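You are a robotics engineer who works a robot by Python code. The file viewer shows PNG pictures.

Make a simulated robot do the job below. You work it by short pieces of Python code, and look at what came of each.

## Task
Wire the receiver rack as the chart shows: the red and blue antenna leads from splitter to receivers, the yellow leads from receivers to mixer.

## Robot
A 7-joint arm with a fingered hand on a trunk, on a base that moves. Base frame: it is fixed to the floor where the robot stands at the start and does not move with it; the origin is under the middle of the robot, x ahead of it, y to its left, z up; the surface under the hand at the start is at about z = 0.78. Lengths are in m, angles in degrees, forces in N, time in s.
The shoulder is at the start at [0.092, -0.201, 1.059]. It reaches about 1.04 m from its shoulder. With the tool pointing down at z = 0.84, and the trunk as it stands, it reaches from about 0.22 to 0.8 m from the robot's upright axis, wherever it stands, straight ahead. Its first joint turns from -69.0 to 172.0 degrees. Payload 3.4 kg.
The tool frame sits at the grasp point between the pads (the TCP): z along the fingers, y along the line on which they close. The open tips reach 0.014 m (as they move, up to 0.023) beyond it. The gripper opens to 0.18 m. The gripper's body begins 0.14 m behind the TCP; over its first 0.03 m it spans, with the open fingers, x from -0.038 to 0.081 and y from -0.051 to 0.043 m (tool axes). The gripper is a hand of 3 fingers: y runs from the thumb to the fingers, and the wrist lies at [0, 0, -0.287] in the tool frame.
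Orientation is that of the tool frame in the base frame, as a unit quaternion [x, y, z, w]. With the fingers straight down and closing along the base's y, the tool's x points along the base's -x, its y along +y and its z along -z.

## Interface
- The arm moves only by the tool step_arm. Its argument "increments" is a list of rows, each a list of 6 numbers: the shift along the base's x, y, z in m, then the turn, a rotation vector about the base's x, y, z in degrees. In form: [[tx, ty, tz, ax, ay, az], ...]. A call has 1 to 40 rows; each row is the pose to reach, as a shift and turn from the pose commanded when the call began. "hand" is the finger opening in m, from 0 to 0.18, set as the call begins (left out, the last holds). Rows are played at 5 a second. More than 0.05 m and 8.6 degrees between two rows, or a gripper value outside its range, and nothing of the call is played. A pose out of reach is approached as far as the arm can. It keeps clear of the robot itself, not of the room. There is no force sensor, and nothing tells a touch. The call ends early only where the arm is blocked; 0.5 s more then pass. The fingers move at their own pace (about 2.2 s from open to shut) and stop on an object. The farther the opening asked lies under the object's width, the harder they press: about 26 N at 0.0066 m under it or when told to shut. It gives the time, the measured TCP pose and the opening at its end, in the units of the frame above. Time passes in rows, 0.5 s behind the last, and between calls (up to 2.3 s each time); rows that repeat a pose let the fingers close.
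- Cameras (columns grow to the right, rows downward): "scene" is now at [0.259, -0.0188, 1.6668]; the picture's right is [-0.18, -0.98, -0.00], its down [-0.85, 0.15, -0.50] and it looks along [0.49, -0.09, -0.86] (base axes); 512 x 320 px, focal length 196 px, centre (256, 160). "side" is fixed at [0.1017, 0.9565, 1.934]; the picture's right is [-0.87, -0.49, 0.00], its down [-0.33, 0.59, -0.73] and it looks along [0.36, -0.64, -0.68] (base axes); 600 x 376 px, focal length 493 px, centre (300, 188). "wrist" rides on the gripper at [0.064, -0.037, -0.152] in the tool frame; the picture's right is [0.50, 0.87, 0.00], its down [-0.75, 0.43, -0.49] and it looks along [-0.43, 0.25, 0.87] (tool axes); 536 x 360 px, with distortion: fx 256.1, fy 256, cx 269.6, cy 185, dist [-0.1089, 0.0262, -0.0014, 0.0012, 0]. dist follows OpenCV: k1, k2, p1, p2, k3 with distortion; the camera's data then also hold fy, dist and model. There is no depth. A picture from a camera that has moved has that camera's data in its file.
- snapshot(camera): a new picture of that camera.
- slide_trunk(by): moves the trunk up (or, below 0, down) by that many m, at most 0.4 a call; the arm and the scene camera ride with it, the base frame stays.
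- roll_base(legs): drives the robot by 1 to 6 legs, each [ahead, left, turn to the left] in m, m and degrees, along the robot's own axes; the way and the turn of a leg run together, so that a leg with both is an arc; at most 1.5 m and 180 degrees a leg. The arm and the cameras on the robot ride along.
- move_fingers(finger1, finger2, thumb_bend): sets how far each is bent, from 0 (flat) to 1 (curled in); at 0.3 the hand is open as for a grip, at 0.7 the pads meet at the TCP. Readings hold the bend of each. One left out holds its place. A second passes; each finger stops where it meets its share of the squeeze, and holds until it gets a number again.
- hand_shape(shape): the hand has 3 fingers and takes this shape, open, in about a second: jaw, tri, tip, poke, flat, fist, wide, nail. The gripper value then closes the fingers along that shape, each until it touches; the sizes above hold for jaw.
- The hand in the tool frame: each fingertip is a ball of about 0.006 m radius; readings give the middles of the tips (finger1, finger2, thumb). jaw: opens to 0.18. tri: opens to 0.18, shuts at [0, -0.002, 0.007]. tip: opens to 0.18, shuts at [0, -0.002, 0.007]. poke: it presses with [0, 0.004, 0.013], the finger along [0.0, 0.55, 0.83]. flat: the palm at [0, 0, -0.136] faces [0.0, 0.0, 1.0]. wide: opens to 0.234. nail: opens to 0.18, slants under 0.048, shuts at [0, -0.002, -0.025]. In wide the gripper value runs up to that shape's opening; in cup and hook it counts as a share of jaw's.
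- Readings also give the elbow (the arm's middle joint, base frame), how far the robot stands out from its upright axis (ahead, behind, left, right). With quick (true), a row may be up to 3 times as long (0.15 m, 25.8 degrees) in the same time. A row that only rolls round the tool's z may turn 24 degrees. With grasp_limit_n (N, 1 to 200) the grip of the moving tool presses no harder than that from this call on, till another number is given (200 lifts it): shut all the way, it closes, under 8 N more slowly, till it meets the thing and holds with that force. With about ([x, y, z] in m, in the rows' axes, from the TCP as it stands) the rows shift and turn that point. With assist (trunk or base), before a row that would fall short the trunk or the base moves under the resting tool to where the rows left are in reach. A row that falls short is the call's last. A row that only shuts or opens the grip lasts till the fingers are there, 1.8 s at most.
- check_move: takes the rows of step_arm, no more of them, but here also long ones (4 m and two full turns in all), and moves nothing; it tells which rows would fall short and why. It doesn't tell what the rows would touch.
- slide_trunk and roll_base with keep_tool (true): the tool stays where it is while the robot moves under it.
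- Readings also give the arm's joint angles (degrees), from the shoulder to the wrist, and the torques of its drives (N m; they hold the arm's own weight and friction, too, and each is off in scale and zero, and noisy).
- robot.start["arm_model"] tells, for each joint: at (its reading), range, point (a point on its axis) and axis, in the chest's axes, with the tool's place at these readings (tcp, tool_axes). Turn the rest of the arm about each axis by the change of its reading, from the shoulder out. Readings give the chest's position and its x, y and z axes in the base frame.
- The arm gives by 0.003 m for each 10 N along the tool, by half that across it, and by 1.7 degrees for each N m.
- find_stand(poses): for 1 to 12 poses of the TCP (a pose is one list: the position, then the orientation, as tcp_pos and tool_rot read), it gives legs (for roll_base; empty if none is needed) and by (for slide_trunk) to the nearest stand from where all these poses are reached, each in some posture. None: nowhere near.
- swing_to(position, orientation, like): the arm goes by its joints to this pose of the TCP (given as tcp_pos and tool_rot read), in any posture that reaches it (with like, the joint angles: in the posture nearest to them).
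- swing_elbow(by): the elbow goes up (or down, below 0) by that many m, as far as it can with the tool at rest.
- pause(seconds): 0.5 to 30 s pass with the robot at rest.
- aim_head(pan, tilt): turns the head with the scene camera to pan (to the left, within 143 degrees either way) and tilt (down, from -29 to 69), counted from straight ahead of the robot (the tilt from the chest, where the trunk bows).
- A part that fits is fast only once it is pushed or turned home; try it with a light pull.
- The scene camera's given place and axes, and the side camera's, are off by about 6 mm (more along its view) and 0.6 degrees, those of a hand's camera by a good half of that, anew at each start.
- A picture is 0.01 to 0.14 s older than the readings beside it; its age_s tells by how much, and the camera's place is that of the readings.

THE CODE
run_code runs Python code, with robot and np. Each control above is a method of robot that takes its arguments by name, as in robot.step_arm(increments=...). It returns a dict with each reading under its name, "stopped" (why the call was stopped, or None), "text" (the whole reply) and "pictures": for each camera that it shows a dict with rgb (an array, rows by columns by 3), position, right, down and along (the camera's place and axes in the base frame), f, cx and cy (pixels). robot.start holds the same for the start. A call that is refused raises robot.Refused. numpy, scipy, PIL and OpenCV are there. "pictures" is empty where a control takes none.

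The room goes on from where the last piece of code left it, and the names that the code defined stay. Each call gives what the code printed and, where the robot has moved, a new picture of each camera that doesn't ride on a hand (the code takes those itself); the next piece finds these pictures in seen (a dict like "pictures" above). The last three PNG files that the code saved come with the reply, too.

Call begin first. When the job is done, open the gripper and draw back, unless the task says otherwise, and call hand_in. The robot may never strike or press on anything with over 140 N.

Request:
begin()

```text
The code runs in /workdir/runs/start0.
clock: 0.0
tcp_pos: [0.5004, -0.1592, 1.2435]
tool_rot: [0.001, 1.0, 0.001, -0.002]
finger_gap: 0.1799
shape: jaw
bend: [0.3, 0.3, 0.3]
fingertips: [[0.0827, 0.0482, 0.0067], [-0.0832, 0.0476, 0.0062], [-0.0003, -0.0958, 0.0072]]
joint angles: [167.0, 29.8, -120.4, 68.5, -43.0, 115.2, 124.6]
joint torques: [14.36, -3.11, 5.04, -6.01, 0.74, -0.06, -0.07]
elbow: [0.2656, -0.3687, 1.3613]
trunk travel left (down, up): [-0.169, 0.374]
robot x, y, heading: [-0.0003, 0.0, -0.1]
stands out: [0.595, 0.256, 0.239, 0.458]
chest position: [0.077, -0.0031, 1.0625]
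chest axes: [[0.9698, 0.0009, -0.2441], [0.0, 1.0, 0.0038], [0.2441, -0.0037, 0.9697]]
head pan, tilt: [-10.2, 59.6]
at 0 s; pictures: scene, side
```

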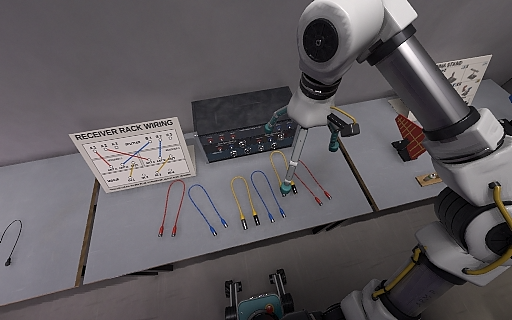

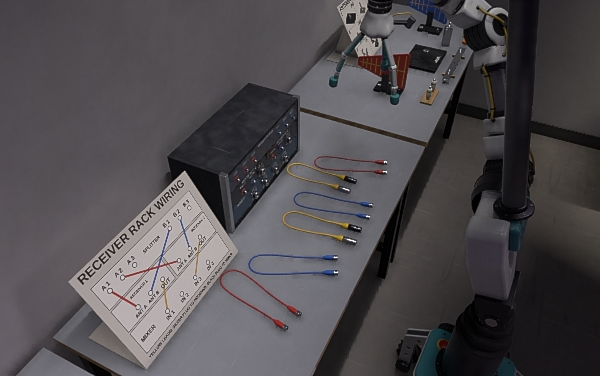

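```python
from PIL import Image
import cv2, json
print(robot.start.keys())
print(robot.start['arm_model'])
r=robot.snapshot(camera='wrist')
print(r['text'])
p=r['pictures']['wrist']
print({k:v for k,v in p.items() if k!='rgb'})
def save(img,name,s=2,crop=None):
    a=img
    if crop is not None:
        x0,y0,x1,y1=crop; a=a[y0:y1,x0:x1]
    a=cv2.resize(a,None,fx=s,fy=s,interpolation=cv2.INTER_CUBIC)
    Image.fromarray(a).save(name)
save(p['rgb'],'w.png',2)
save(robot.start['pictures']['scene']['rgb'],'s.png',4,(60,80,360,250))
save(robot.start['pictures']['side']['rgb'],'d.png',3,(50,70,420,376))
```

```text
dict_keys(['stopped', 'text', 'clock', 'tcp_pos', 'tool_rot', 'finger_gap', 'shape', 'bend', 'fingertips', 'joint angles', 'joint torques', 'elbow', 'trunk travel left (down, up)', 'robot x, y, heading', 'stands out', 'chest position', 'chest axes', 'head pan, tilt', 'pictures', 'arm_model'])
{'at': [166.97, 29.76, -120.35, 68.48, -43.03, 115.17, 124.62], 'range': [[-66.0, 170.0], [-23.0, 147.0], [-147.0, 147.0], [2.0, 144.0], [-164.0, 164.0], [-115.0, 115.0], [-172.0, 172.0]], 'point': [[0.0156, -0.122, 0.0003], [0.0156, -0.197, 0.0006], [0.0377, -0.2539, 0.0985], [0.1084, -0.3628, 0.3368], [0.1774, -0.3276, 0.4259], [0.2902, -0.1483, 0.5595], [0.3038, -0.1486, 0.5062]], 'axis': [[-0.0009, -1.0, 0.0037], [0.9751, -0.0017, -0.2217], [0.192, -0.4934, 0.8483], [-0.7854, 0.441, 0.4343], [0.6178, 0.5164, 0.593], [-0.5487, 0.8233, -0.1452], [0.2469, -0.0063, -0.969]], 'slides': [False, False, False, False, False, False, False], 'tcp': [0.3611, -0.1501, 0.2812], 'tool_axes': [[-0.969, 0.0007, -0.2469], [0.0023, 1.0, -0.006], [0.2469, -0.0063, -0.969]]}
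taken
{'position': array([ 0.4362, -0.1964,  1.3948]), 'right': array([-0.4993,  0.8665,  0.002 ]), 'down': array([0.7551, 0.434 , 0.4912]), 'along': array([ 0.4248,  0.2467, -0.871 ]), 'f': 256.1, 'cx': 269.6, 'cy': 185.0, 'fy': 256.0, 'dist': array([-0.1089,  0.0262, -0.0014,  0.0012,  0.    ]), 'model': 'radial', 'age_s': 0.021}
at 0 s; pictures: w.png, s.png, d.png
```

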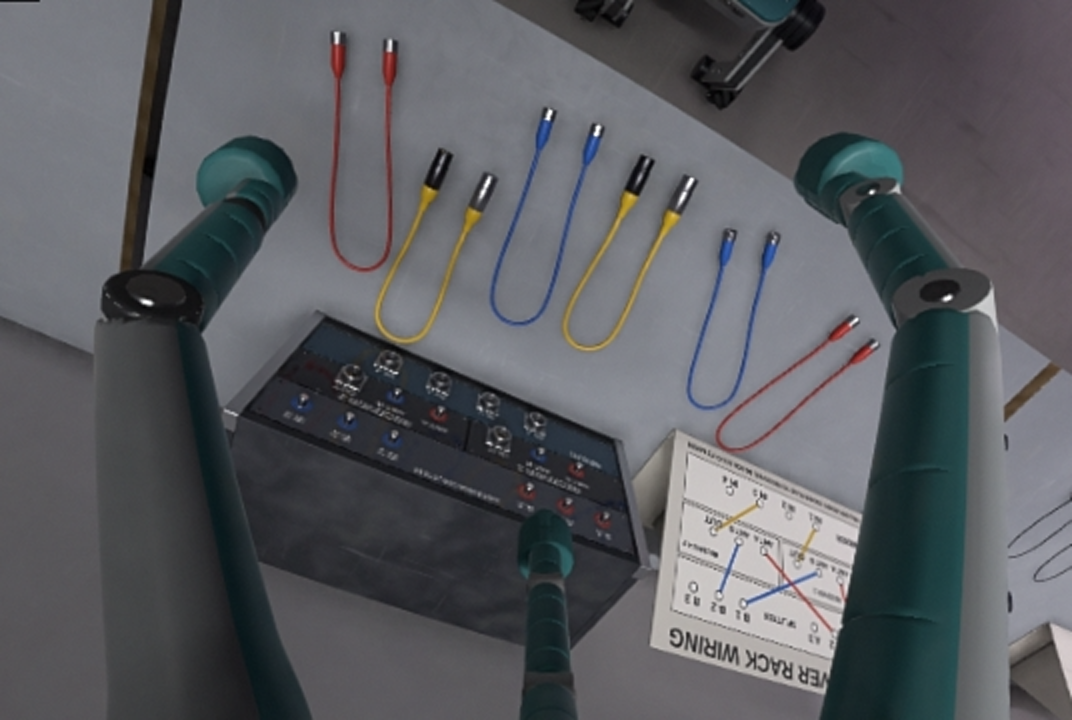

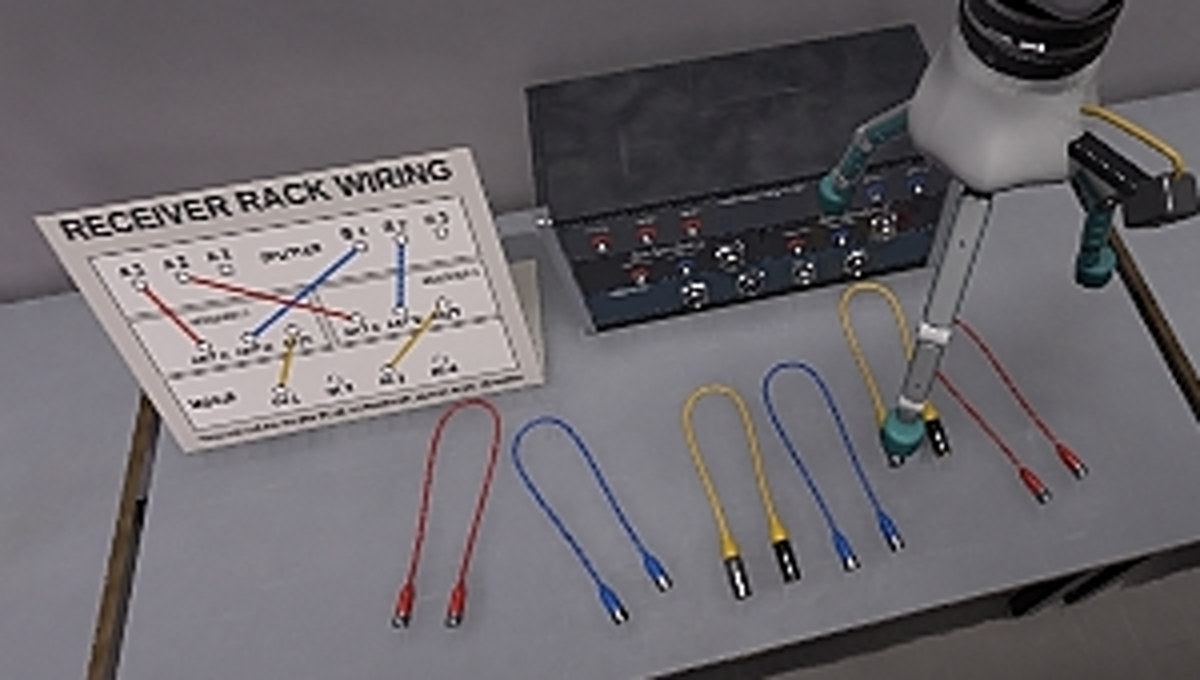

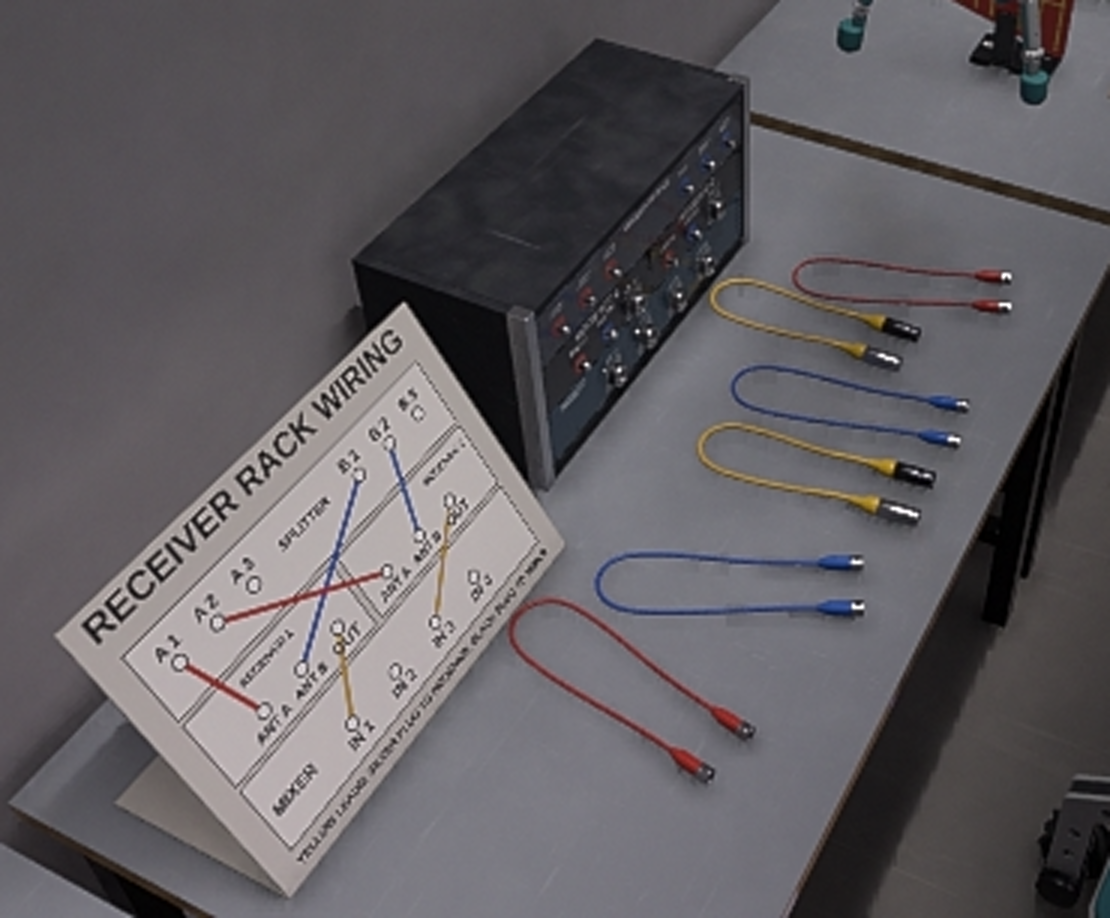

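```python
from scipy.spatial.transform import Rotation as Rot, Slerp
np.set_printoptions(precision=4,suppress=True,linewidth=160)
def ray(p,u,v):
    x=(u-p['cx'])/p['f']; y=(v-p['cy'])/p.get('fy',p['f'])
    if 'dist' in p and p['dist'] is not None:
        K=np.array([[p['f'],0,p['cx']],[0,p.get('fy',p['f']),p['cy']],[0,0,1.]])
        q=cv2.undistortPointsIter(np.array([[[u,v]]],float),K,np.array(p['dist'],float),None,None,(cv2.TERM_CRITERIA_COUNT|cv2.TERM_CRITERIA_EPS,50,1e-9))[0,0]
        x,y=q
    d=np.array(p['right'])*x+np.array(p['down'])*y+np.array(p['along'])
    return np.array(p['position'],float),d/np.linalg.norm(d)
def proj(p,X):
    X=np.atleast_2d(np.array(X,float))-np.array(p['position'])
    M=np.array([p['right'],p['down'],p['along']])
    c=X@M.T
    x=c[:,0]/c[:,2]; y=c[:,1]/c[:,2]
    if 'dist' in p and p['dist'] is not None:
        k1,k2,p1,p2,k3=p['dist']; r2=x*x+y*y
        f=1+k1*r2+k2*r2**2+k3*r2**3
        x,y=x*f+2*p1*x*y+p2*(r2+2*x*x), y*f+p1*(r2+2*y*y)+2*p2*x*y
    return np.stack([x*p['f']+p['cx'],y*p.get('fy',p['f'])+p['cy']],1).squeeze()
def onz(p,u,v,z):
    o,d=ray(p,u,v); return o+d*(z-o[2])/d[2]
def onplane(p,u,v,P,n):
    o,d=ray(p,u,v); return o+d*np.dot(np.array(P)-o,n)/np.dot(d,n)
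def tri(obs):
    A=np.zeros((3,3));b=np.zeros(3);rs=[]
    for p,u,v in obs:
        o,d=ray(p,u,v); M=np.eye(3)-np.outer(d,d); A+=M;b+=M@o; rs.append((o,M))
    X=np.linalg.solve(A,b)
    return X,[round(float(np.linalg.norm(M@(X-o))),4) for o,M in rs]
W0=p; SC0=robot.start['pictures']['scene']; SD0=robot.start['pictures']['side']
def sd(u,v): return (SD0,50+(u+.5)/3-.5,70+(v+.5)/3-.5)
def sc(u,v): return (SC0,60+(u+.5)/4-.5,80+(v+.5)/4-.5)
def w0(u,v): return (W0,(u+.5)/2-.5,(v+.5)/2-.5)
print('red R plug',tri([sd(1005,276),sc(1080,470),w0(338,36)]))
print('red R2 plug',tri([sd(1003,306),sc(1043,495),w0(391,44)]))
print('red L plug',tri([sd(708,772),sc(401,621),w0(873,346)]))
print('red L2 plug',tri([sd(748,730),sc(454,620),w0(853,321)]))
print('blue L',tri([sd(858,608),sc(620,615),w0(773,238)]))
print('A1',tri([sd(562,329),sc(601,245),w0(603,517)]))
print('B3',tri([sd(730,141),sc(918,187),w0(303,401)]))
print('IN1',tri([sd(616,372),sc(694,293),w0(535,423)]))
print('IN4',tri([sd(706,265),sc(855,264),w0(388,364)]))
print('rack bottom L',tri([sd(545,488),sc(592,332),w0(622,440)]))
print('rack bottom R',tri([sd(748,240),w0(318,313)]))
print('rack top R',tri([sd(746,80),w0(224,412)]))
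print('rack top L',tri([sd(522,312),sc(540,222),w0(650,568)]))
```

```text
red R plug (array([ 0.5018, -0.4106,  0.7752]), [0.0063, 0.0055, 0.0091])
red R2 plug (array([ 0.4819, -0.357 ,  0.7756]), [0.0071, 0.005, 0.0089])
red L plug (array([0.4728, 0.3626, 0.7829]), [0.003, 0.0008, 0.0038])
red L2 plug (array([0.4627, 0.3076, 0.7825]), [0.0036, 0.0019, 0.0053])
blue L (array([0.4366, 0.1341, 0.7795]), [0.0045, 0.0026, 0.0062])
A1 (array([0.7948, 0.0955, 0.9544]), [0.0014, 0.0045, 0.0058])
B3 (array([ 0.8141, -0.2716,  0.9516]), [0.0005, 0.005, 0.0046])
IN1 (array([0.8007, 0.0042, 0.8174]), [0.0012, 0.0055, 0.0066])
IN4 (array([ 0.8136, -0.2089,  0.8122]), [0.001, 0.0032, 0.0023])
rack bottom L (array([0.7947, 0.1487, 0.7709]), [0.0049, 0.0072, 0.0104])
rack bottom R (array([ 0.8176, -0.3232,  0.7663]), [0.0023, 0.0023])
rack top R (array([ 0.8242, -0.3279,  0.9982]), [0.0005, 0.0005])
rack top L (array([0.793 , 0.1484, 1.0137]), [0.0063, 0.0035, 0.009])
at 0 s; pictures: none, as the robot has not moved
```

```python
ST={'r':robot.start}
def upd(r):
    if 'tcp_pos' in r: ST['r']=r
    return r
def cur():
    r=ST['r']; return np.array(r['tcp_pos'],float),Rot.from_quat(r['tool_rot'])
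CMD={'p':cur()[0],'R':cur()[1]}
def snap(cam='wrist'):
    r=robot.snapshot(camera=cam); p=r['pictures'][cam]; p['tcp'],p['R']=cur(); return p
def brief(r=None):
    r=r or ST['r']
    print('t',r['clock'],'tcp',r['tcp_pos'],'rot',r['tool_rot'],'gap',r['finger_gap'],'bend',r['bend'],'stop',r['stopped'])
    print('  q',r['joint angles'],'elbow',r['elbow'],'tips',r['fingertips'])
def grip(g,n=1,lim=None):
    kw={}
    if lim is not None: kw['grasp_limit_n']=lim
    return upd(robot.step_arm(increments=[[0]*6]*n,hand=g,**kw))
ims=[]
for g in (0.08,0.04,0.015,0.0):
    r=grip(g,3); brief(r)
    ims.append(snap()['rgb'])
Image.fromarray(np.vstack([np.hstack(ims[:2]),np.hstack(ims[2:])])).save('a.png')
s=snap('scene'); save(s['rgb'],'s.png',5,(230,40,400,220))
d=snap('side'); save(d['rgb'],'d.png',5,(300,0,460,130))
print(r['text'])
```

```text
t 3.0 tcp [0.499, -0.1563, 1.244] rot [0.001, 1.0, 0.001, -0.002] gap 0.0788 bend [0.53, 0.53, 0.52] stop None
  q [167.1, 29.7, -120.2, 68.6, -42.8, 115.2, 124.9] elbow [0.2628, -0.3684, 1.3609] tips [[0.0389, 0.0226, 0.0081], [-0.0393, 0.0228, 0.0081], [0.0003, -0.0466, 0.0079]]
t 4.4 tcp [0.4991, -0.1564, 1.2439] rot [0.001, 1.0, 0.001, -0.002] gap 0.039 bend [0.61, 0.61, 0.61] stop None
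  q [167.1, 29.7, -120.2, 68.6, -42.8, 115.2, 124.9] elbow [0.2628, -0.3684, 1.3609] tips [[0.0223, 0.0129, 0.0066], [-0.0227, 0.0127, 0.007], [0.0001, -0.0259, 0.0067]]
t 5.8 tcp [0.4991, -0.1564, 1.244] rot [0.001, 1.0, 0.001, -0.002] gap 0.0154 bend [0.67, 0.67, 0.66] stop None
  q [167.1, 29.7, -120.2, 68.6, -42.8, 115.2, 124.9] elbow [0.2628, -0.3684, 1.3609] tips [[0.0111, 0.0059, 0.0073], [-0.0117, 0.007, 0.0068], [-0.0003, -0.0134, 0.0071]]
t 7.2 tcp [0.4991, -0.1564, 1.244] rot [0.001, 1.0, 0.001, -0.002] gap 0.0 bend [0.7, 0.7, 0.72] stop None
  q [167.1, 29.7, -120.2, 68.6, -42.8, 115.2, 124.9] elbow [0.2628, -0.3684, 1.3609] tips [[0.0032, 0.0045, 0.0072], [-0.0031, 0.0042, 0.0067], [-0.0001, -0.0009, 0.0046]]
clock: 7.2
tcp_pos: [0.4991, -0.1564, 1.244]
tool_rot: [0.001, 1.0, 0.001, -0.002]
finger_gap: 0.0
shape: jaw
bend: [0.7, 0.7, 0.72]
fingertips: [[0.0032, 0.0045, 0.0072], [-0.0031, 0.0042, 0.0067], [-0.0001, -0.0009, 0.0046]]
joint angles: [167.1, 29.7, -120.2, 68.6, -42.8, 115.2, 124.9]
joint torques: [14.44, -3.06, 4.87, -5.71, 0.81, -0.06, -0.06]
elbow: [0.2628, -0.3684, 1.3609]
joints allow a turn about the tool's z of: [50.0, -290.0]
trunk travel left (down, up): [-0.169, 0.374]
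robot x, y, heading: [-0.0003, 0.0, -0.1]
stands out: [0.593, 0.256, 0.239, 0.458]
chest position: [0.077, -0.0031, 1.0625]
chest axes: [[0.9697, 0.0009, -0.2441], [0.0, 1.0, 0.0038], [0.2441, -0.0037, 0.9697]]
head pan, tilt: [-10.2, 59.6]
at 7 s; pictures: scene, side, a.png, s.png, d.png
```

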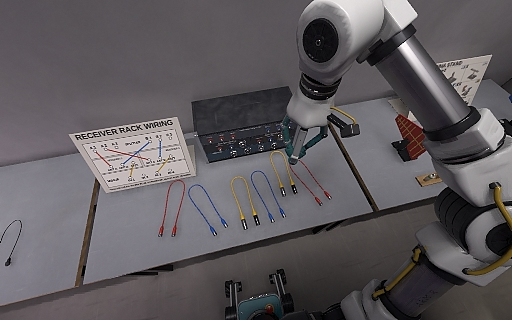

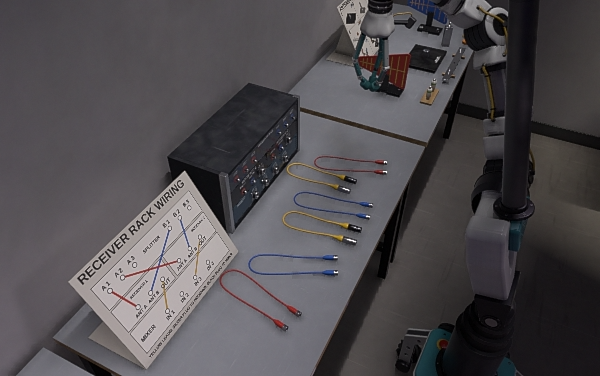

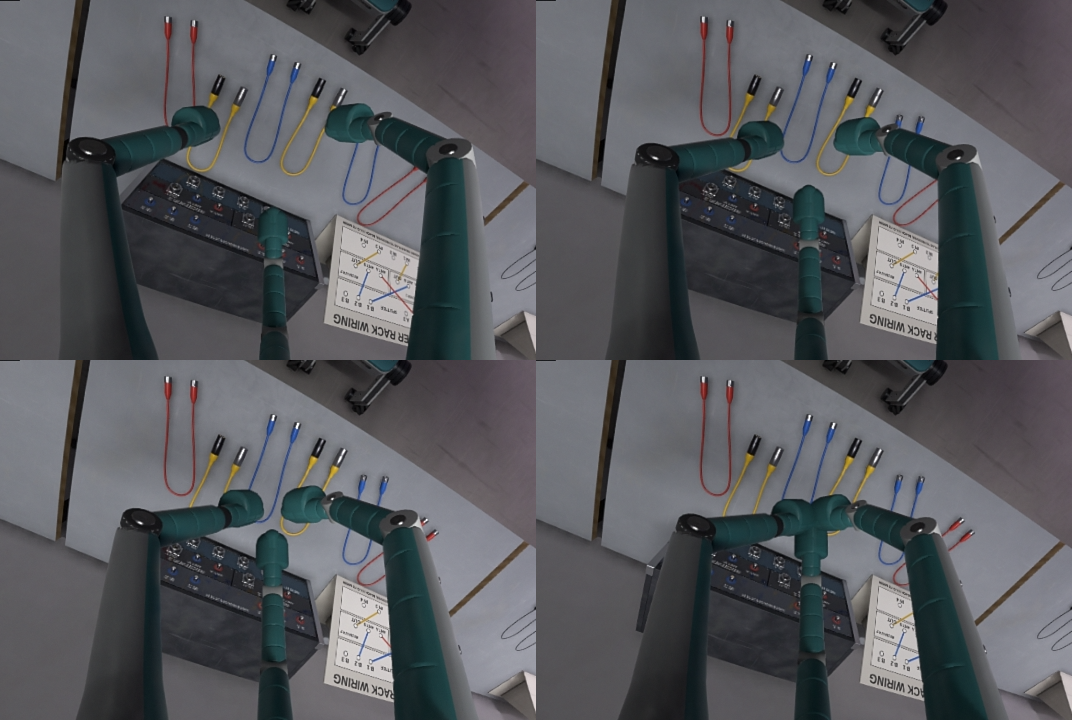

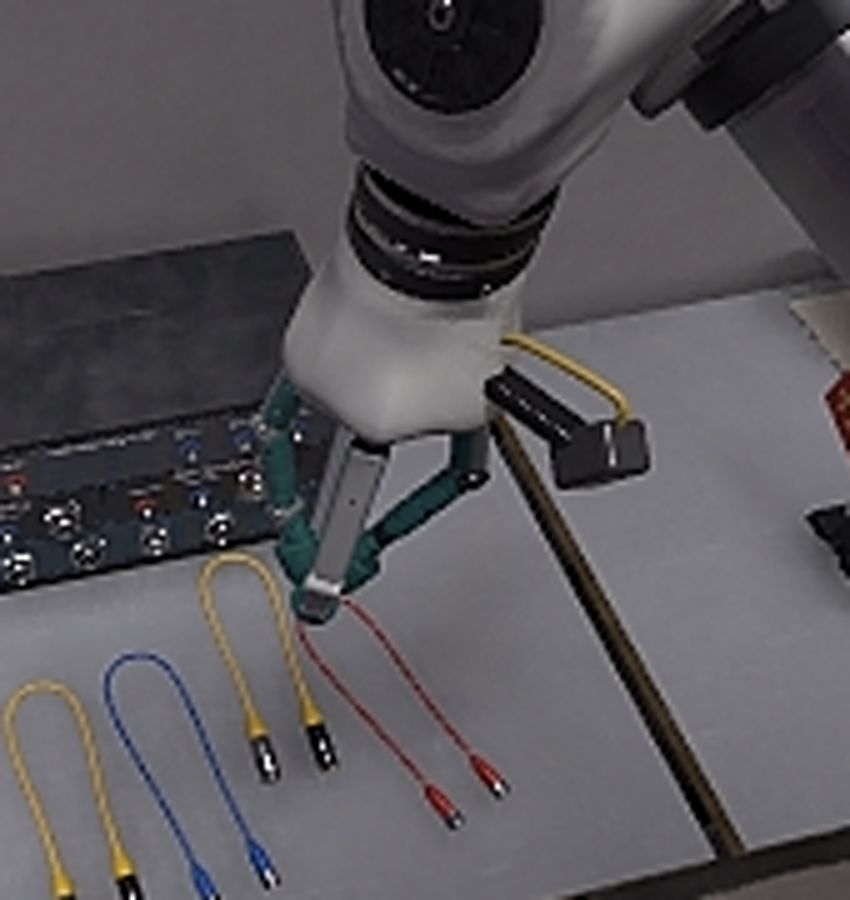

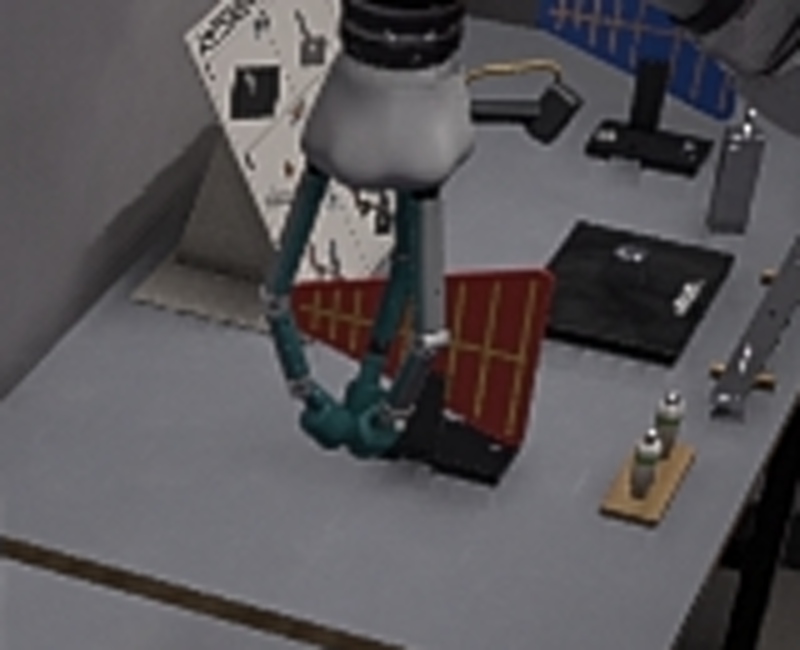

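```python
ims=[]
def crop(img,c,s): 
    x0,y0,x1,y1=c; return cv2.resize(img[y0:y1,x0:x1],None,fx=s,fy=s,interpolation=cv2.INTER_CUBIC)
def grid(ims,n,name):
    h=max(i.shape[0] for i in ims); w=max(i.shape[1] for i in ims)
    ims=[np.pad(i,((0,h-i.shape[0]),(0,w-i.shape[1]),(0,0))) for i in ims]
    while len(ims)%n: ims.append(np.zeros_like(ims[0]))
    Image.fromarray(np.vstack([np.hstack(ims[i:i+n]) for i in range(0,len(ims),n)])).save(name)
ims2=[]
for sh in ('jaw','tri','tip','nail'):
    r=upd(robot.hand_shape(shape=sh))
    r=grip(0.025,3); print(sh); brief(r)
    ims.append(crop(snap()['rgb'],(170,90,370,260),3))
    ims2.append(crop(snap('side')['rgb'],(335,10,425,110),6))
grid(ims,2,'a.png'); grid(ims2,2,'b.png')
```

```text
jaw
t 10.9 tcp [0.4991, -0.1564, 1.244] rot [0.001, 1.0, 0.001, -0.002] gap 0.0255 bend [0.65, 0.65, 0.64] stop None
  q [167.1, 29.7, -120.2, 68.6, -42.8, 115.2, 124.9] elbow [0.2628, -0.3684, 1.3609] tips [[0.0153, 0.0095, 0.0068], [-0.0153, 0.009, 0.0071], [-0.0008, -0.0193, 0.0069]]
tri
t 14.8 tcp [0.4991, -0.1564, 1.244] rot [0.001, 1.0, 0.001, -0.002] gap 0.0241 bend [0.65, 0.65, 0.65] stop None
  q [167.1, 29.7, -120.2, 68.6, -42.8, 115.2, 124.9] elbow [0.2628, -0.3684, 1.3609] tips [[0.0163, 0.009, 0.0065], [-0.017, 0.0085, 0.0071], [0.0003, -0.0188, 0.007]]
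tip
t 18.6 tcp [0.4991, -0.1564, 1.244] rot [0.001, 1.0, 0.001, -0.002] gap 0.0258 bend [0.65, 0.65, 0.64] stop None
  q [167.1, 29.7, -120.2, 68.6, -42.8, 115.2, 124.9] elbow [0.2628, -0.3684, 1.3609] tips [[0.0161, 0.0101, 0.0066], [-0.0159, 0.0088, 0.0062], [0.0005, -0.0191, 0.0072]]
nail
t 22.5 tcp [0.4991, -0.1564, 1.244] rot [0.001, 1.0, 0.001, -0.002] gap 0.0245 bend [0.7, 0.7, 0.48] stop None
  q [167.1, 29.7, -120.2, 68.6, -42.8, 115.2, 124.9] elbow [0.2628, -0.3684, 1.3609] tips [[0.0154, 0.0091, -0.0253], [-0.0164, 0.0093, -0.0251], [-0.0001, -0.0184, -0.0257]]
at 23 s; pictures: scene, side, a.png, b.png
```

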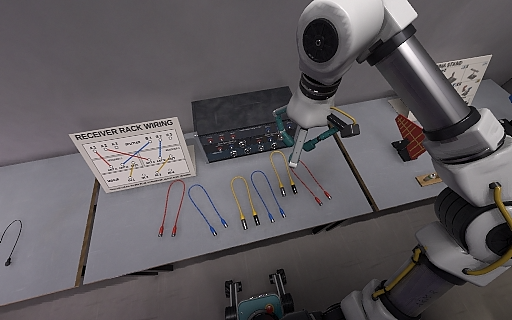

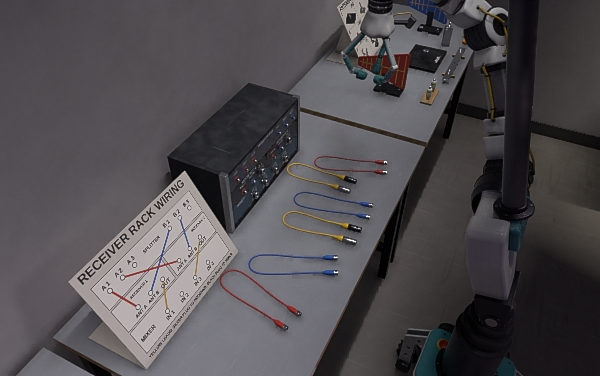

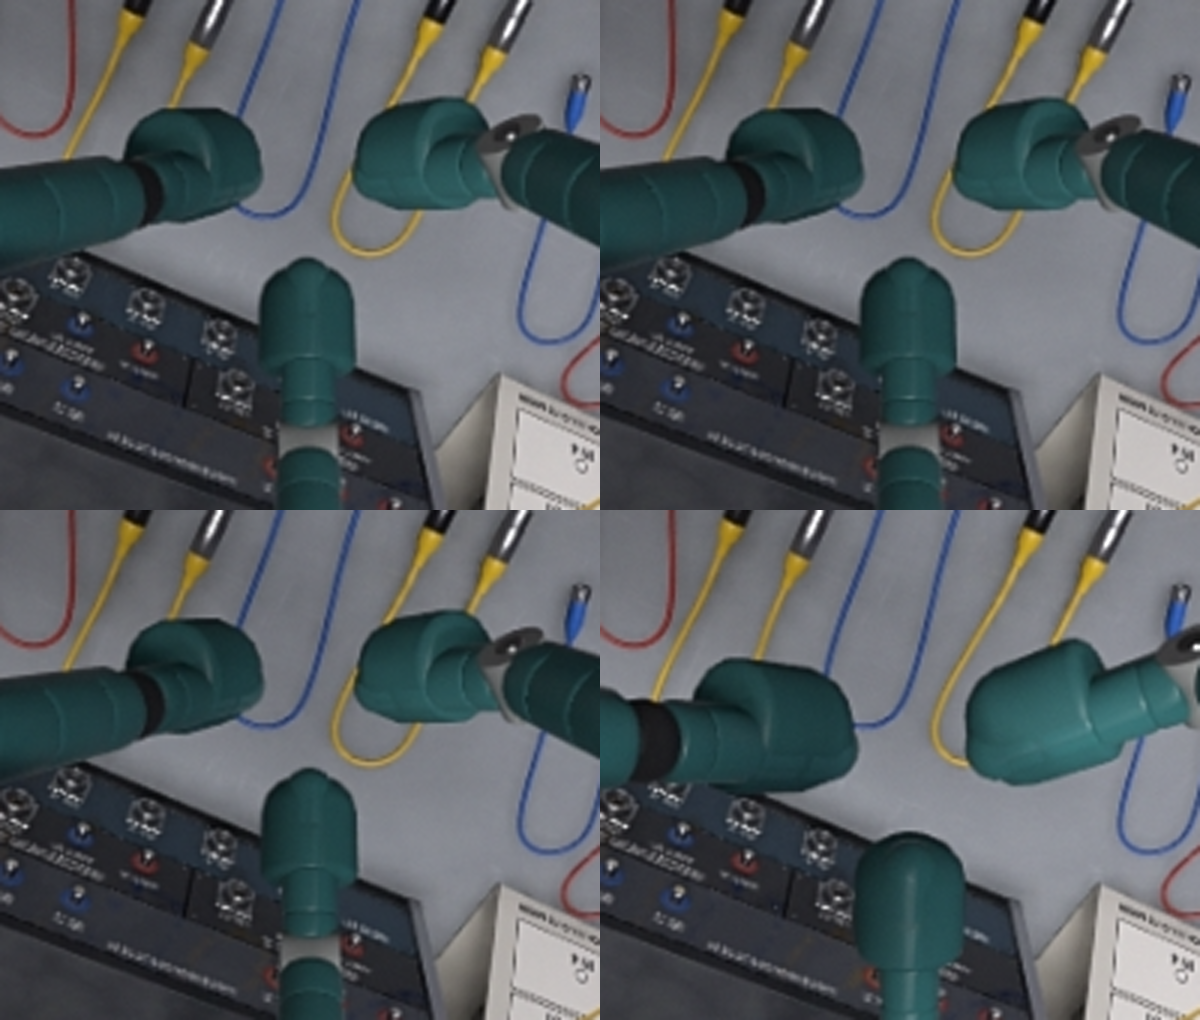

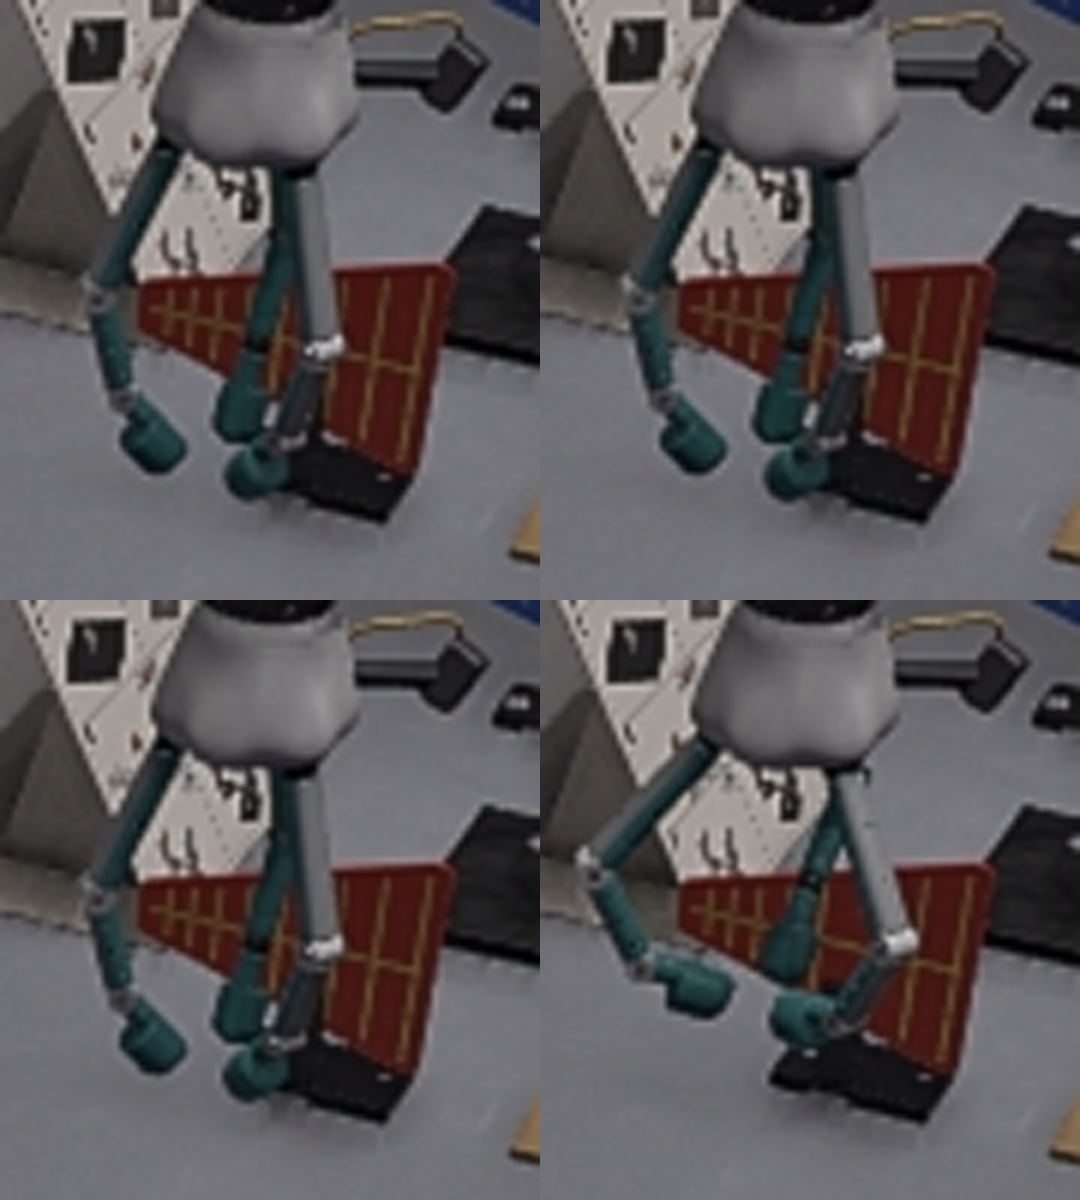

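```python
upd(robot.hand_shape(shape='jaw'))
AM=robot.start['arm_model']
Q0=np.array(AM['at']); PT=np.array(AM['point']); AX=np.array(AM['axis']); AX/=np.linalg.norm(AX,axis=1)[:,None]
RNG=np.array(AM['range'])
def chest(r=None):
    r=r or ST['r']
    return np.array(r['chest position']),Rot.from_matrix(np.array(r['chest axes']).T)
RT0=Rot.from_matrix(np.array(AM['tool_axes']).T).as_matrix(); PT0=np.array(AM['tcp'])
def rotm(a,t):
    x,y,z=a; c,s=np.cos(t),np.sin(t); C=1-c
    return np.array([[c+x*x*C,x*y*C-z*s,x*z*C+y*s],[y*x*C+z*s,c+y*y*C,y*z*C-x*s],[z*x*C-y*s,z*y*C+x*s,c+z*z*C]])
def fk(q,ch=None,full=False):
    cp,cR=ch or chest(); M=cR.as_matrix(); t=cp.copy()
    pts=[];axs=[]
    for i in range(7):
        pts.append(M@PT[i]+t); axs.append(M@AX[i])
        Ri=rotm(AX[i],np.radians(q[i]-Q0[i]))
        t=M@(PT[i]-Ri@PT[i])+t; M=M@Ri
    p=M@PT0+t; R=M@RT0
    if full: return p,R,np.array(pts),np.array(axs)
    return p,R
p_,R_,pts,axs=fk(ST['r']['joint angles'],full=True)
print(p_,Rot.from_matrix(R_).as_quat(),cur()[0]); print(pts)
def ik(p,R,q0,ch=None,w=0.0,it=100,margin=3):
    q=np.array(q0,float); Rm=R.as_matrix()
    for k in range(it):
        pp,RR,pts,axs=fk(q,ch,True)
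        e=np.r_[p-pp,0.3*Rot.from_matrix(Rm@RR.T).as_rotvec()]
        J=np.vstack([np.cross(axs,pp-pts).T,0.3*axs.T])
        Ji=J.T@np.linalg.inv(J@J.T+1e-4*np.eye(6))
        mid=(RNG[:,0]+RNG[:,1])/2; half=(RNG[:,1]-RNG[:,0])/2
        g=-((q-mid)/half)**7*w
        dq=Ji@e+(np.eye(7)-Ji@J)@g*(k<it-15)
        m=np.abs(dq).max()
        if m>0.25: dq*=0.25/m
        q=np.clip(q+np.degrees(dq),RNG[:,0]+margin,RNG[:,1]-margin)
        if np.linalg.norm(e)<1e-4 and w==0: break
    return q,np.linalg.norm(e)
UH=np.array([np.cos(np.radians(-30)),np.sin(np.radians(-30)),0])
def unit(v): v=np.array(v,float); return v/np.linalg.norm(v)
def ori(z,u,az=-30):
    # tool z along z, and the tool's azimuth az (camera=-30, finger1=30, finger2=150, thumb=-90) toward u
    z=unit(z); u=np.array(u,float); u=unit(u-z*np.dot(u,z)); v=np.cross(z,u)
    return Rot.from_matrix(np.array([u,v,z]).T)*Rot.from_euler('z',-az,degrees=True)
def rows_to(p,R,step=0.03,ang=6.0,p0=None,R0=None):
    if p0 is None: p0,R0=cur()
    dp=np.array(p)-p0; rv=(R*R0.inv()).as_rotvec(degrees=True)
    n=max(1,int(np.ceil(max(np.linalg.norm(dp)/step,np.linalg.norm(rv)/ang))))
    return [list(np.r_[dp,rv]*(i+1)/n) for i in range(n)]
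def goto(p,R=None,step=0.03,ang=6.0,hand=None,v=True,**kw):
    if R is None: R=cur()[1]
    if hand is not None: kw['hand']=hand
    while True:
        rows=rows_to(p,R,step,ang)
        r=upd(robot.step_arm(increments=[[float(x) for x in w] for w in rows[:40]],**kw))
        if len(rows)<=40 or r['stopped']: break
    pc,Rc=cur()
    if v or r['stopped']: print('goto err mm',(pc-np.array(p))*1000,'deg',round(np.degrees((Rc*R.inv()).magnitude()),2),'q',r['joint angles'],'stop',r['stopped'])
    return r
def chk(p,R):
    pc,Rc=cur()
    rows=rows_to(p,R,0.1,20)
    r=robot.check_move(increments=[[float(x) for x in w] for w in rows]); print(r['text'])
Rl=ori([np.cos(np.radians(40)),0,-np.sin(np.radians(40))],[0,0,-1])
print(ik(np.array([0.62,-0.1,0.93]),Rl,ST['r']['joint angles'],w=0.3))
chk([0.62,-0.1,0.93],Rl)
```

```text
[ 0.4938 -0.1521  1.2476] [ 0.0001  1.     -0.0006  0.0015] [ 0.4991 -0.1564  1.2439]
[[ 0.0922 -0.1251  1.0585]
 [ 0.0923 -0.2001  1.0585]
 [ 0.1374 -0.2572  1.148 ]
 [ 0.2637 -0.3666  1.3619]
 [ 0.352  -0.3313  1.4318]
 [ 0.493  -0.1518  1.5348]
 [ 0.4932 -0.1518  1.4798]]
(array([  71.3642,   31.835 ,  -33.3647,  132.4074, -145.7087,  112.    ,  169.    ]), np.float64(0.029783622082484303))
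would fall short: row 3, 4 (row 3: joint 1, 7 at its end (1 is at the shoulder); short by 0.022 m and 4.0 degrees; another posture of the arm reaches the last pose; with assist the robot looks for a place from which the rows are in reach)
fingertips at the last pose, as now bent (base frame): [[0.595, -0.02, 0.889], [0.686, -0.102, 0.998], [0.595, -0.184, 0.889]]
at 23 s; pictures: scene, side
```

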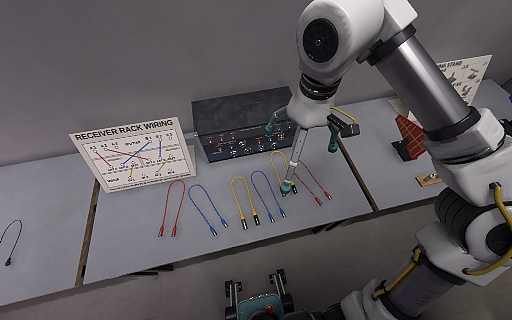

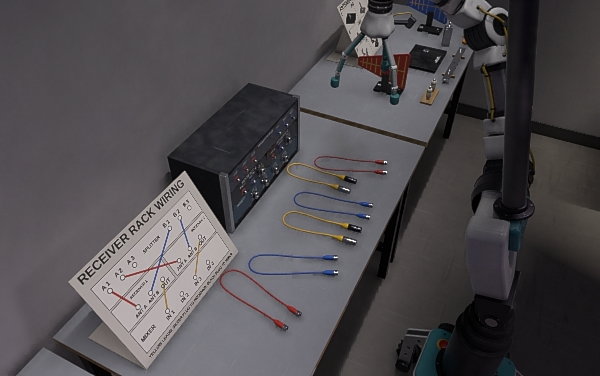

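```python
CH={0:chest()}
r=upd(robot.slide_trunk(by=0.15)); print(r['text']); CH[0.15]=chest()
r=upd(robot.slide_trunk(by=0.15)); print(r['text']); CH[0.3]=chest()
```

```text
clock: 26.0
tcp_pos: [0.4993, -0.1591, 1.3923]
tool_rot: [0.0, 1.0, 0.002, 0.001]
finger_gap: 0.1797
shape: jaw
bend: [0.3, 0.3, 0.3]
fingertips: [[0.0828, 0.0482, 0.0073], [-0.0833, 0.0475, 0.0073], [-0.0005, -0.0971, 0.0063]]
joint angles: [152.6, 24.4, -123.7, 57.5, -43.8, 115.2, 117.4]
joint torques: [17.06, -1.31, 4.85, -5.23, 0.84, -0.01, -0.04]
elbow: [0.2383, -0.3352, 1.5076]
trunk travel left (down, up): [-0.319, 0.224]
robot x, y, heading: [-0.0002, 0.0, -0.1]
stands out: [0.591, 0.256, 0.239, 0.426]
chest position: [0.0214, -0.0047, 1.2094]
chest axes: [[0.9981, 0.0003, -0.0619], [-0.0001, 1.0, 0.0037], [0.0619, -0.0037, 0.9981]]
head pan, tilt: [-10.2, 59.6]
clock: 28.4
tcp_pos: [0.4997, -0.1599, 1.5434]
tool_rot: [0.0, 1.0, 0.002, 0.001]
finger_gap: 0.1797
shape: jaw
bend: [0.3, 0.3, 0.3]
fingertips: [[0.0828, 0.0482, 0.0073], [-0.0833, 0.0475, 0.0073], [-0.0005, -0.0971, 0.0063]]
joint angles: [147.9, 22.9, -125.0, 54.2, -43.9, 115.0, 115.2]
joint torques: [17.5, -2.25, 4.7, -5.81, 0.87, 0.02, -0.09]
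elbow: [0.2311, -0.3279, 1.6586]
trunk travel left (down, up): [-0.469, 0.074]
robot x, y, heading: [-0.0003, 0.0, -0.1]
stands out: [0.592, 0.256, 0.239, 0.416]
chest position: [0.0043, -0.0055, 1.3625]
chest axes: [[1.0, 0.0, -0.0056], [0.0, 1.0, 0.0036], [0.0056, -0.0036, 1.0]]
head pan, tilt: [-10.2, 59.6]
at 28 s; pictures: scene, side
```

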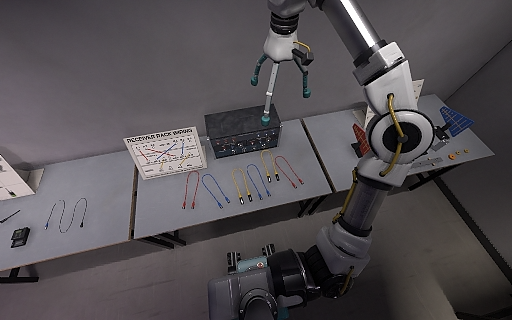

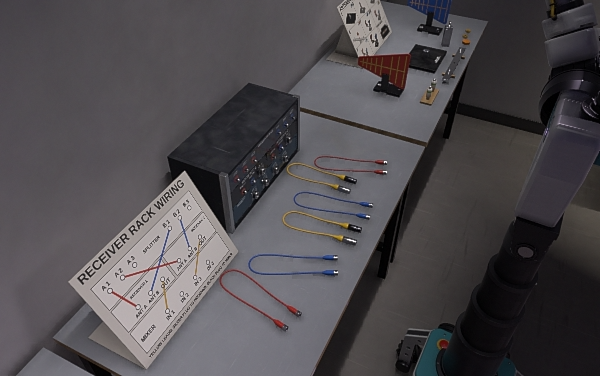

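```python
def tilt(t,yaw=0):
    # direction t degrees below horizontal, heading yaw
    return np.array([np.cos(np.radians(t))*np.cos(np.radians(yaw)),np.cos(np.radians(t))*np.sin(np.radians(yaw)),-np.sin(np.radians(t))])
qn=[40,30,0,90,0,0,0]
for name,p,R in [('pick',[0.48,-0.1,0.8],ori([0,0,-1],[-1,0,0])),('pickb',[0.48,-0.1,0.8],ori([0,0,-1],[1,0,0])),('pickL',[0.48,0.33,0.8],ori([0,0,-1],[1,0,0])),
   ('ins camdown',[0.76,-0.1,0.88],ori(tilt(30),[0,0,-1])),('ins camup',[0.76,-0.1,0.88],ori(tilt(30),[0,0,1])),('ins camup L',[0.76,0.1,0.95],ori(tilt(10),[0,0,1])),('ins camup R',[0.76,-0.27,0.95],ori(tilt(10),[0,0,1]))]:
    for q0 in ([40,30,0,90,0,0,0],[60,60,-60,90,0,60,0],[60,60,-60,90,-90,60,90]):
        q,e=ik(np.array(p),R,q0,w=0.3)
        print(name,q.round(0),round(e,4),'elbow',fk(q,full=True)[2][3].round(2))
```

```text
pick [ 55.  36. -90. 106.  57. -79.  13.] 0.0 elbow [ 0.29 -0.4   1.17]
pick [  35.   29.  -49.   88. -136.   93.  161.] 0.0 elbow [ 0.24 -0.37  1.09]
pick [  35.   29.  -49.   88. -136.   93.  161.] 0.0 elbow [ 0.24 -0.37  1.09]
pickb [127. -10. 144. 124.   6.   2. -54.] 0.4941 elbow [ 0.34 -0.15  1.57]
pickb [  66.   34.  -96.   85. -110.   70.   -4.] 0.0 elbow [ 0.32 -0.39  1.22]
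pickb [  65.   34.  -95.   85. -110.   70.   -4.] 0.0 elbow [ 0.32 -0.39  1.22]
pickL [ 101.  -20.  144.  141.  161.   40. -119.] 0.9969 elbow [ 0.39 -0.09  1.41]
pickL [  61.  -20.  -85.   12. -118.   72.  -10.] 0.1304 elbow [ 0.33 -0.04  1.19]
pickL [  61.  -20.  -84.   12. -118.   72.  -10.] 0.1308 elbow [ 0.33 -0.04  1.19]
ins camdown [ 24.  13. -44.  77. -23. -44.   0.] 0.0 elbow [ 0.19 -0.27  1.02]
ins camdown [ 24.  13. -44.  77. -23. -44.   0.] 0.0 elbow [ 0.19 -0.27  1.02]
ins camdown [  15.   -8.    6.   85. -161.   39.  112.] 0.1367 elbow [ 0.15 -0.15  1.  ]
ins camup [ 16. -12.  -9.  76. -27. -36. 140.] 0.0 elbow [ 0.15 -0.12  1.01]
ins camup [  89.   11. -139.   79. -161.   51.   71.] 0.0345 elbow [ 0.4  -0.26  1.33]
ins camup [  89.   11. -139.   79. -161.   51.   71.] 0.0345 elbow [ 0.4  -0.26  1.33]
ins camup L [  32.   -2.  -60.   56.  -61.  -49. -141.] 0.0 elbow [ 0.24 -0.16  1.05]
ins camup L [  85.  -17. -144.   63. -161.   70.   79.] 0.0115 elbow [ 0.38 -0.07  1.3 ]
ins camup L [  85.  -17. -144.   63. -161.   70.   79.] 0.0115 elbow [ 0.38 -0.07  1.3 ]
ins camup R [ 11.  -3.   4.  88.   7. -19. 109.] 0.0 elbow [ 0.12 -0.18  0.99]
ins camup R [  11.    5.    9.   77. -125.   13. -113.] 0.0 elbow [ 0.12 -0.24  0.99]
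ins camup R [  95.   18. -144.   95. -161.   71.   97.] 0.1897 elbow [ 0.39 -0.3   1.37]
at 28 s; pictures: none, as the robot has not moved
```

```python
R=ori(tilt(60),[-1,0,0]); p=np.array([0.52,-0.12,1.15])
q,e=ik(p,R,[40,36,-60,100,30,-70,10],w=0.3); print(q,e)
r=upd(robot.swing_to(position=list(p),orientation=list(R.as_quat()),like=[float(x) for x in q])); print(r['text'])
w=snap(); save(w['rgb'][::-1,::-1],'w.png',2)
```

```text
[ 98.8059  50.0213 -98.5761 140.8839  61.9594 -85.3668  33.017 ] 3.6755455985333567e-16
clock: 33.9
tcp_pos: [0.5195, -0.1192, 1.1499]
tool_rot: [0.249, 0.933, 0.07, 0.249]
finger_gap: 0.1797
shape: jaw
bend: [0.3, 0.3, 0.3]
fingertips: [[0.0828, 0.0482, 0.0073], [-0.0833, 0.0475, 0.0073], [-0.0005, -0.0971, 0.0063]]
joint angles: [97.7, 49.7, -99.2, 141.6, 60.2, -85.5, 34.2]
joint torques: [16.19, 0.26, 7.24, -0.59, -1.13, -0.17, -0.1]
elbow: [0.293, -0.4736, 1.4023]
trunk travel left (down, up): [-0.469, 0.074]
robot x, y, heading: [-0.0003, 0.0, -0.1]
stands out: [0.615, 0.256, 0.239, 0.553]
chest position: [0.004, -0.0057, 1.3735]
chest axes: [[1.0, 0.0, -0.0046], [0.0, 1.0, 0.0042], [0.0046, -0.0042, 1.0]]
head pan, tilt: [-10.2, 59.6]
at 34 s; pictures: scene, side, w.png
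```

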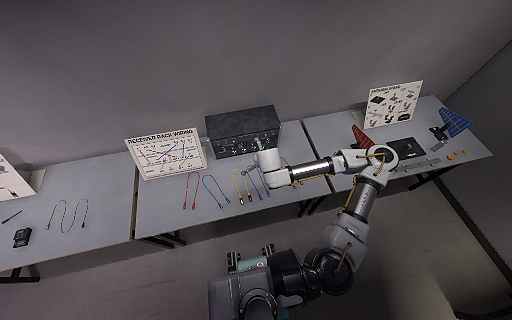

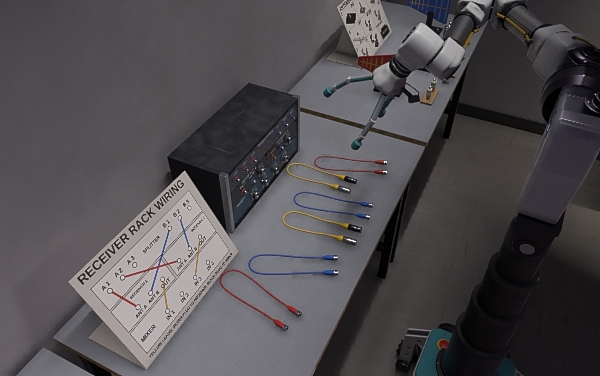

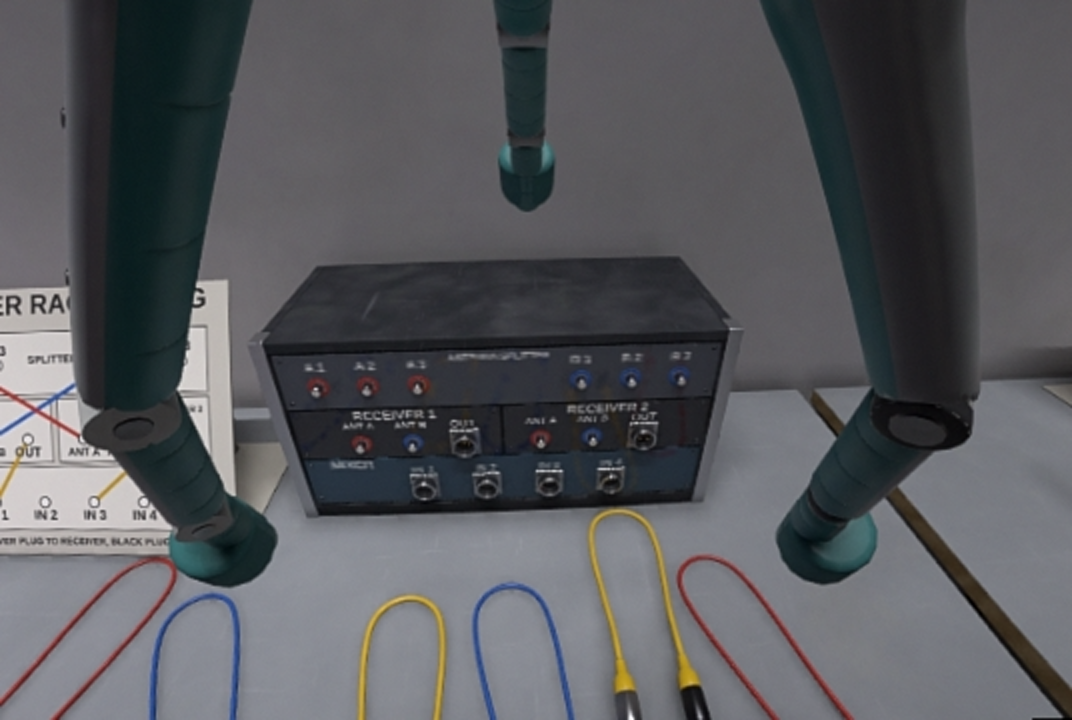

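```python
VIEWS=[w]
r=upd(robot.move_fingers(finger1=0,finger2=0,thumb_bend=0)); brief(r)
r=upd(robot.pause(seconds=1)); brief(r)
w=snap(); a=w['rgb'][::-1,::-1]; s1=crop(snap('side')['rgb'],(290,10,470,190),3)
r=upd(robot.move_fingers(finger1=0,finger2=1,thumb_bend=0)); r=upd(robot.pause(seconds=2)); brief(r)
w=snap(); b=w['rgb'][::-1,::-1]; s2=crop(snap('side')['rgb'],(290,10,470,190),3)
grid([a,b,s1,s2],2,'a.png')
r=upd(robot.move_fingers(finger1=0,finger2=0,thumb_bend=0)); r=upd(robot.pause(seconds=2)); brief(r)
```

```text
t 34.9 tcp [0.5197, -0.1192, 1.1499] rot [0.249, 0.933, 0.07, 0.249] gap 0.2236 bend [0.0, 0.0, 0.0] stop None
  q [97.7, 49.7, -99.2, 141.5, 60.2, -85.5, 34.1] elbow [0.293, -0.4736, 1.4023] tips [[0.119, 0.0694, -0.0148], [-0.119, 0.0686, -0.0149], [0.0, -0.1381, -0.0152]]
t 35.9 tcp [0.5197, -0.1193, 1.1499] rot [0.249, 0.933, 0.07, 0.249] gap 0.2238 bend [0.0, 0.0, 0.0] stop None
  q [97.7, 49.7, -99.2, 141.5, 60.2, -85.5, 34.1] elbow [0.293, -0.4736, 1.4023] tips [[0.119, 0.0694, -0.0148], [-0.119, 0.0686, -0.0149], [0.0, -0.1381, -0.0152]]
t 39.3 tcp [0.5197, -0.1192, 1.1499] rot [0.249, 0.933, 0.07, 0.249] gap 0.2238 bend [0.0, 0.88, 0.0] stop None
  q [97.7, 49.7, -99.2, 141.5, 60.2, -85.5, 34.1] elbow [0.293, -0.4736, 1.4023] tips [[0.119, 0.0694, -0.0148], [0.0355, -0.0204, -0.0297], [0.0, -0.1381, -0.0152]]
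t 42.8 tcp [0.5197, -0.1192, 1.1499] rot [0.249, 0.933, 0.07, 0.249] gap 0.2238 bend [0.0, 0.02, 0.0] stop None
  q [97.7, 49.7, -99.2, 141.5, 60.2, -85.5, 34.1] elbow [0.293, -0.4736, 1.4023] tips [[0.119, 0.0694, -0.0148], [-0.1184, 0.0676, -0.0144], [0.0, -0.1381, -0.0152]]
at 43 s; pictures: scene, side, a.png
```

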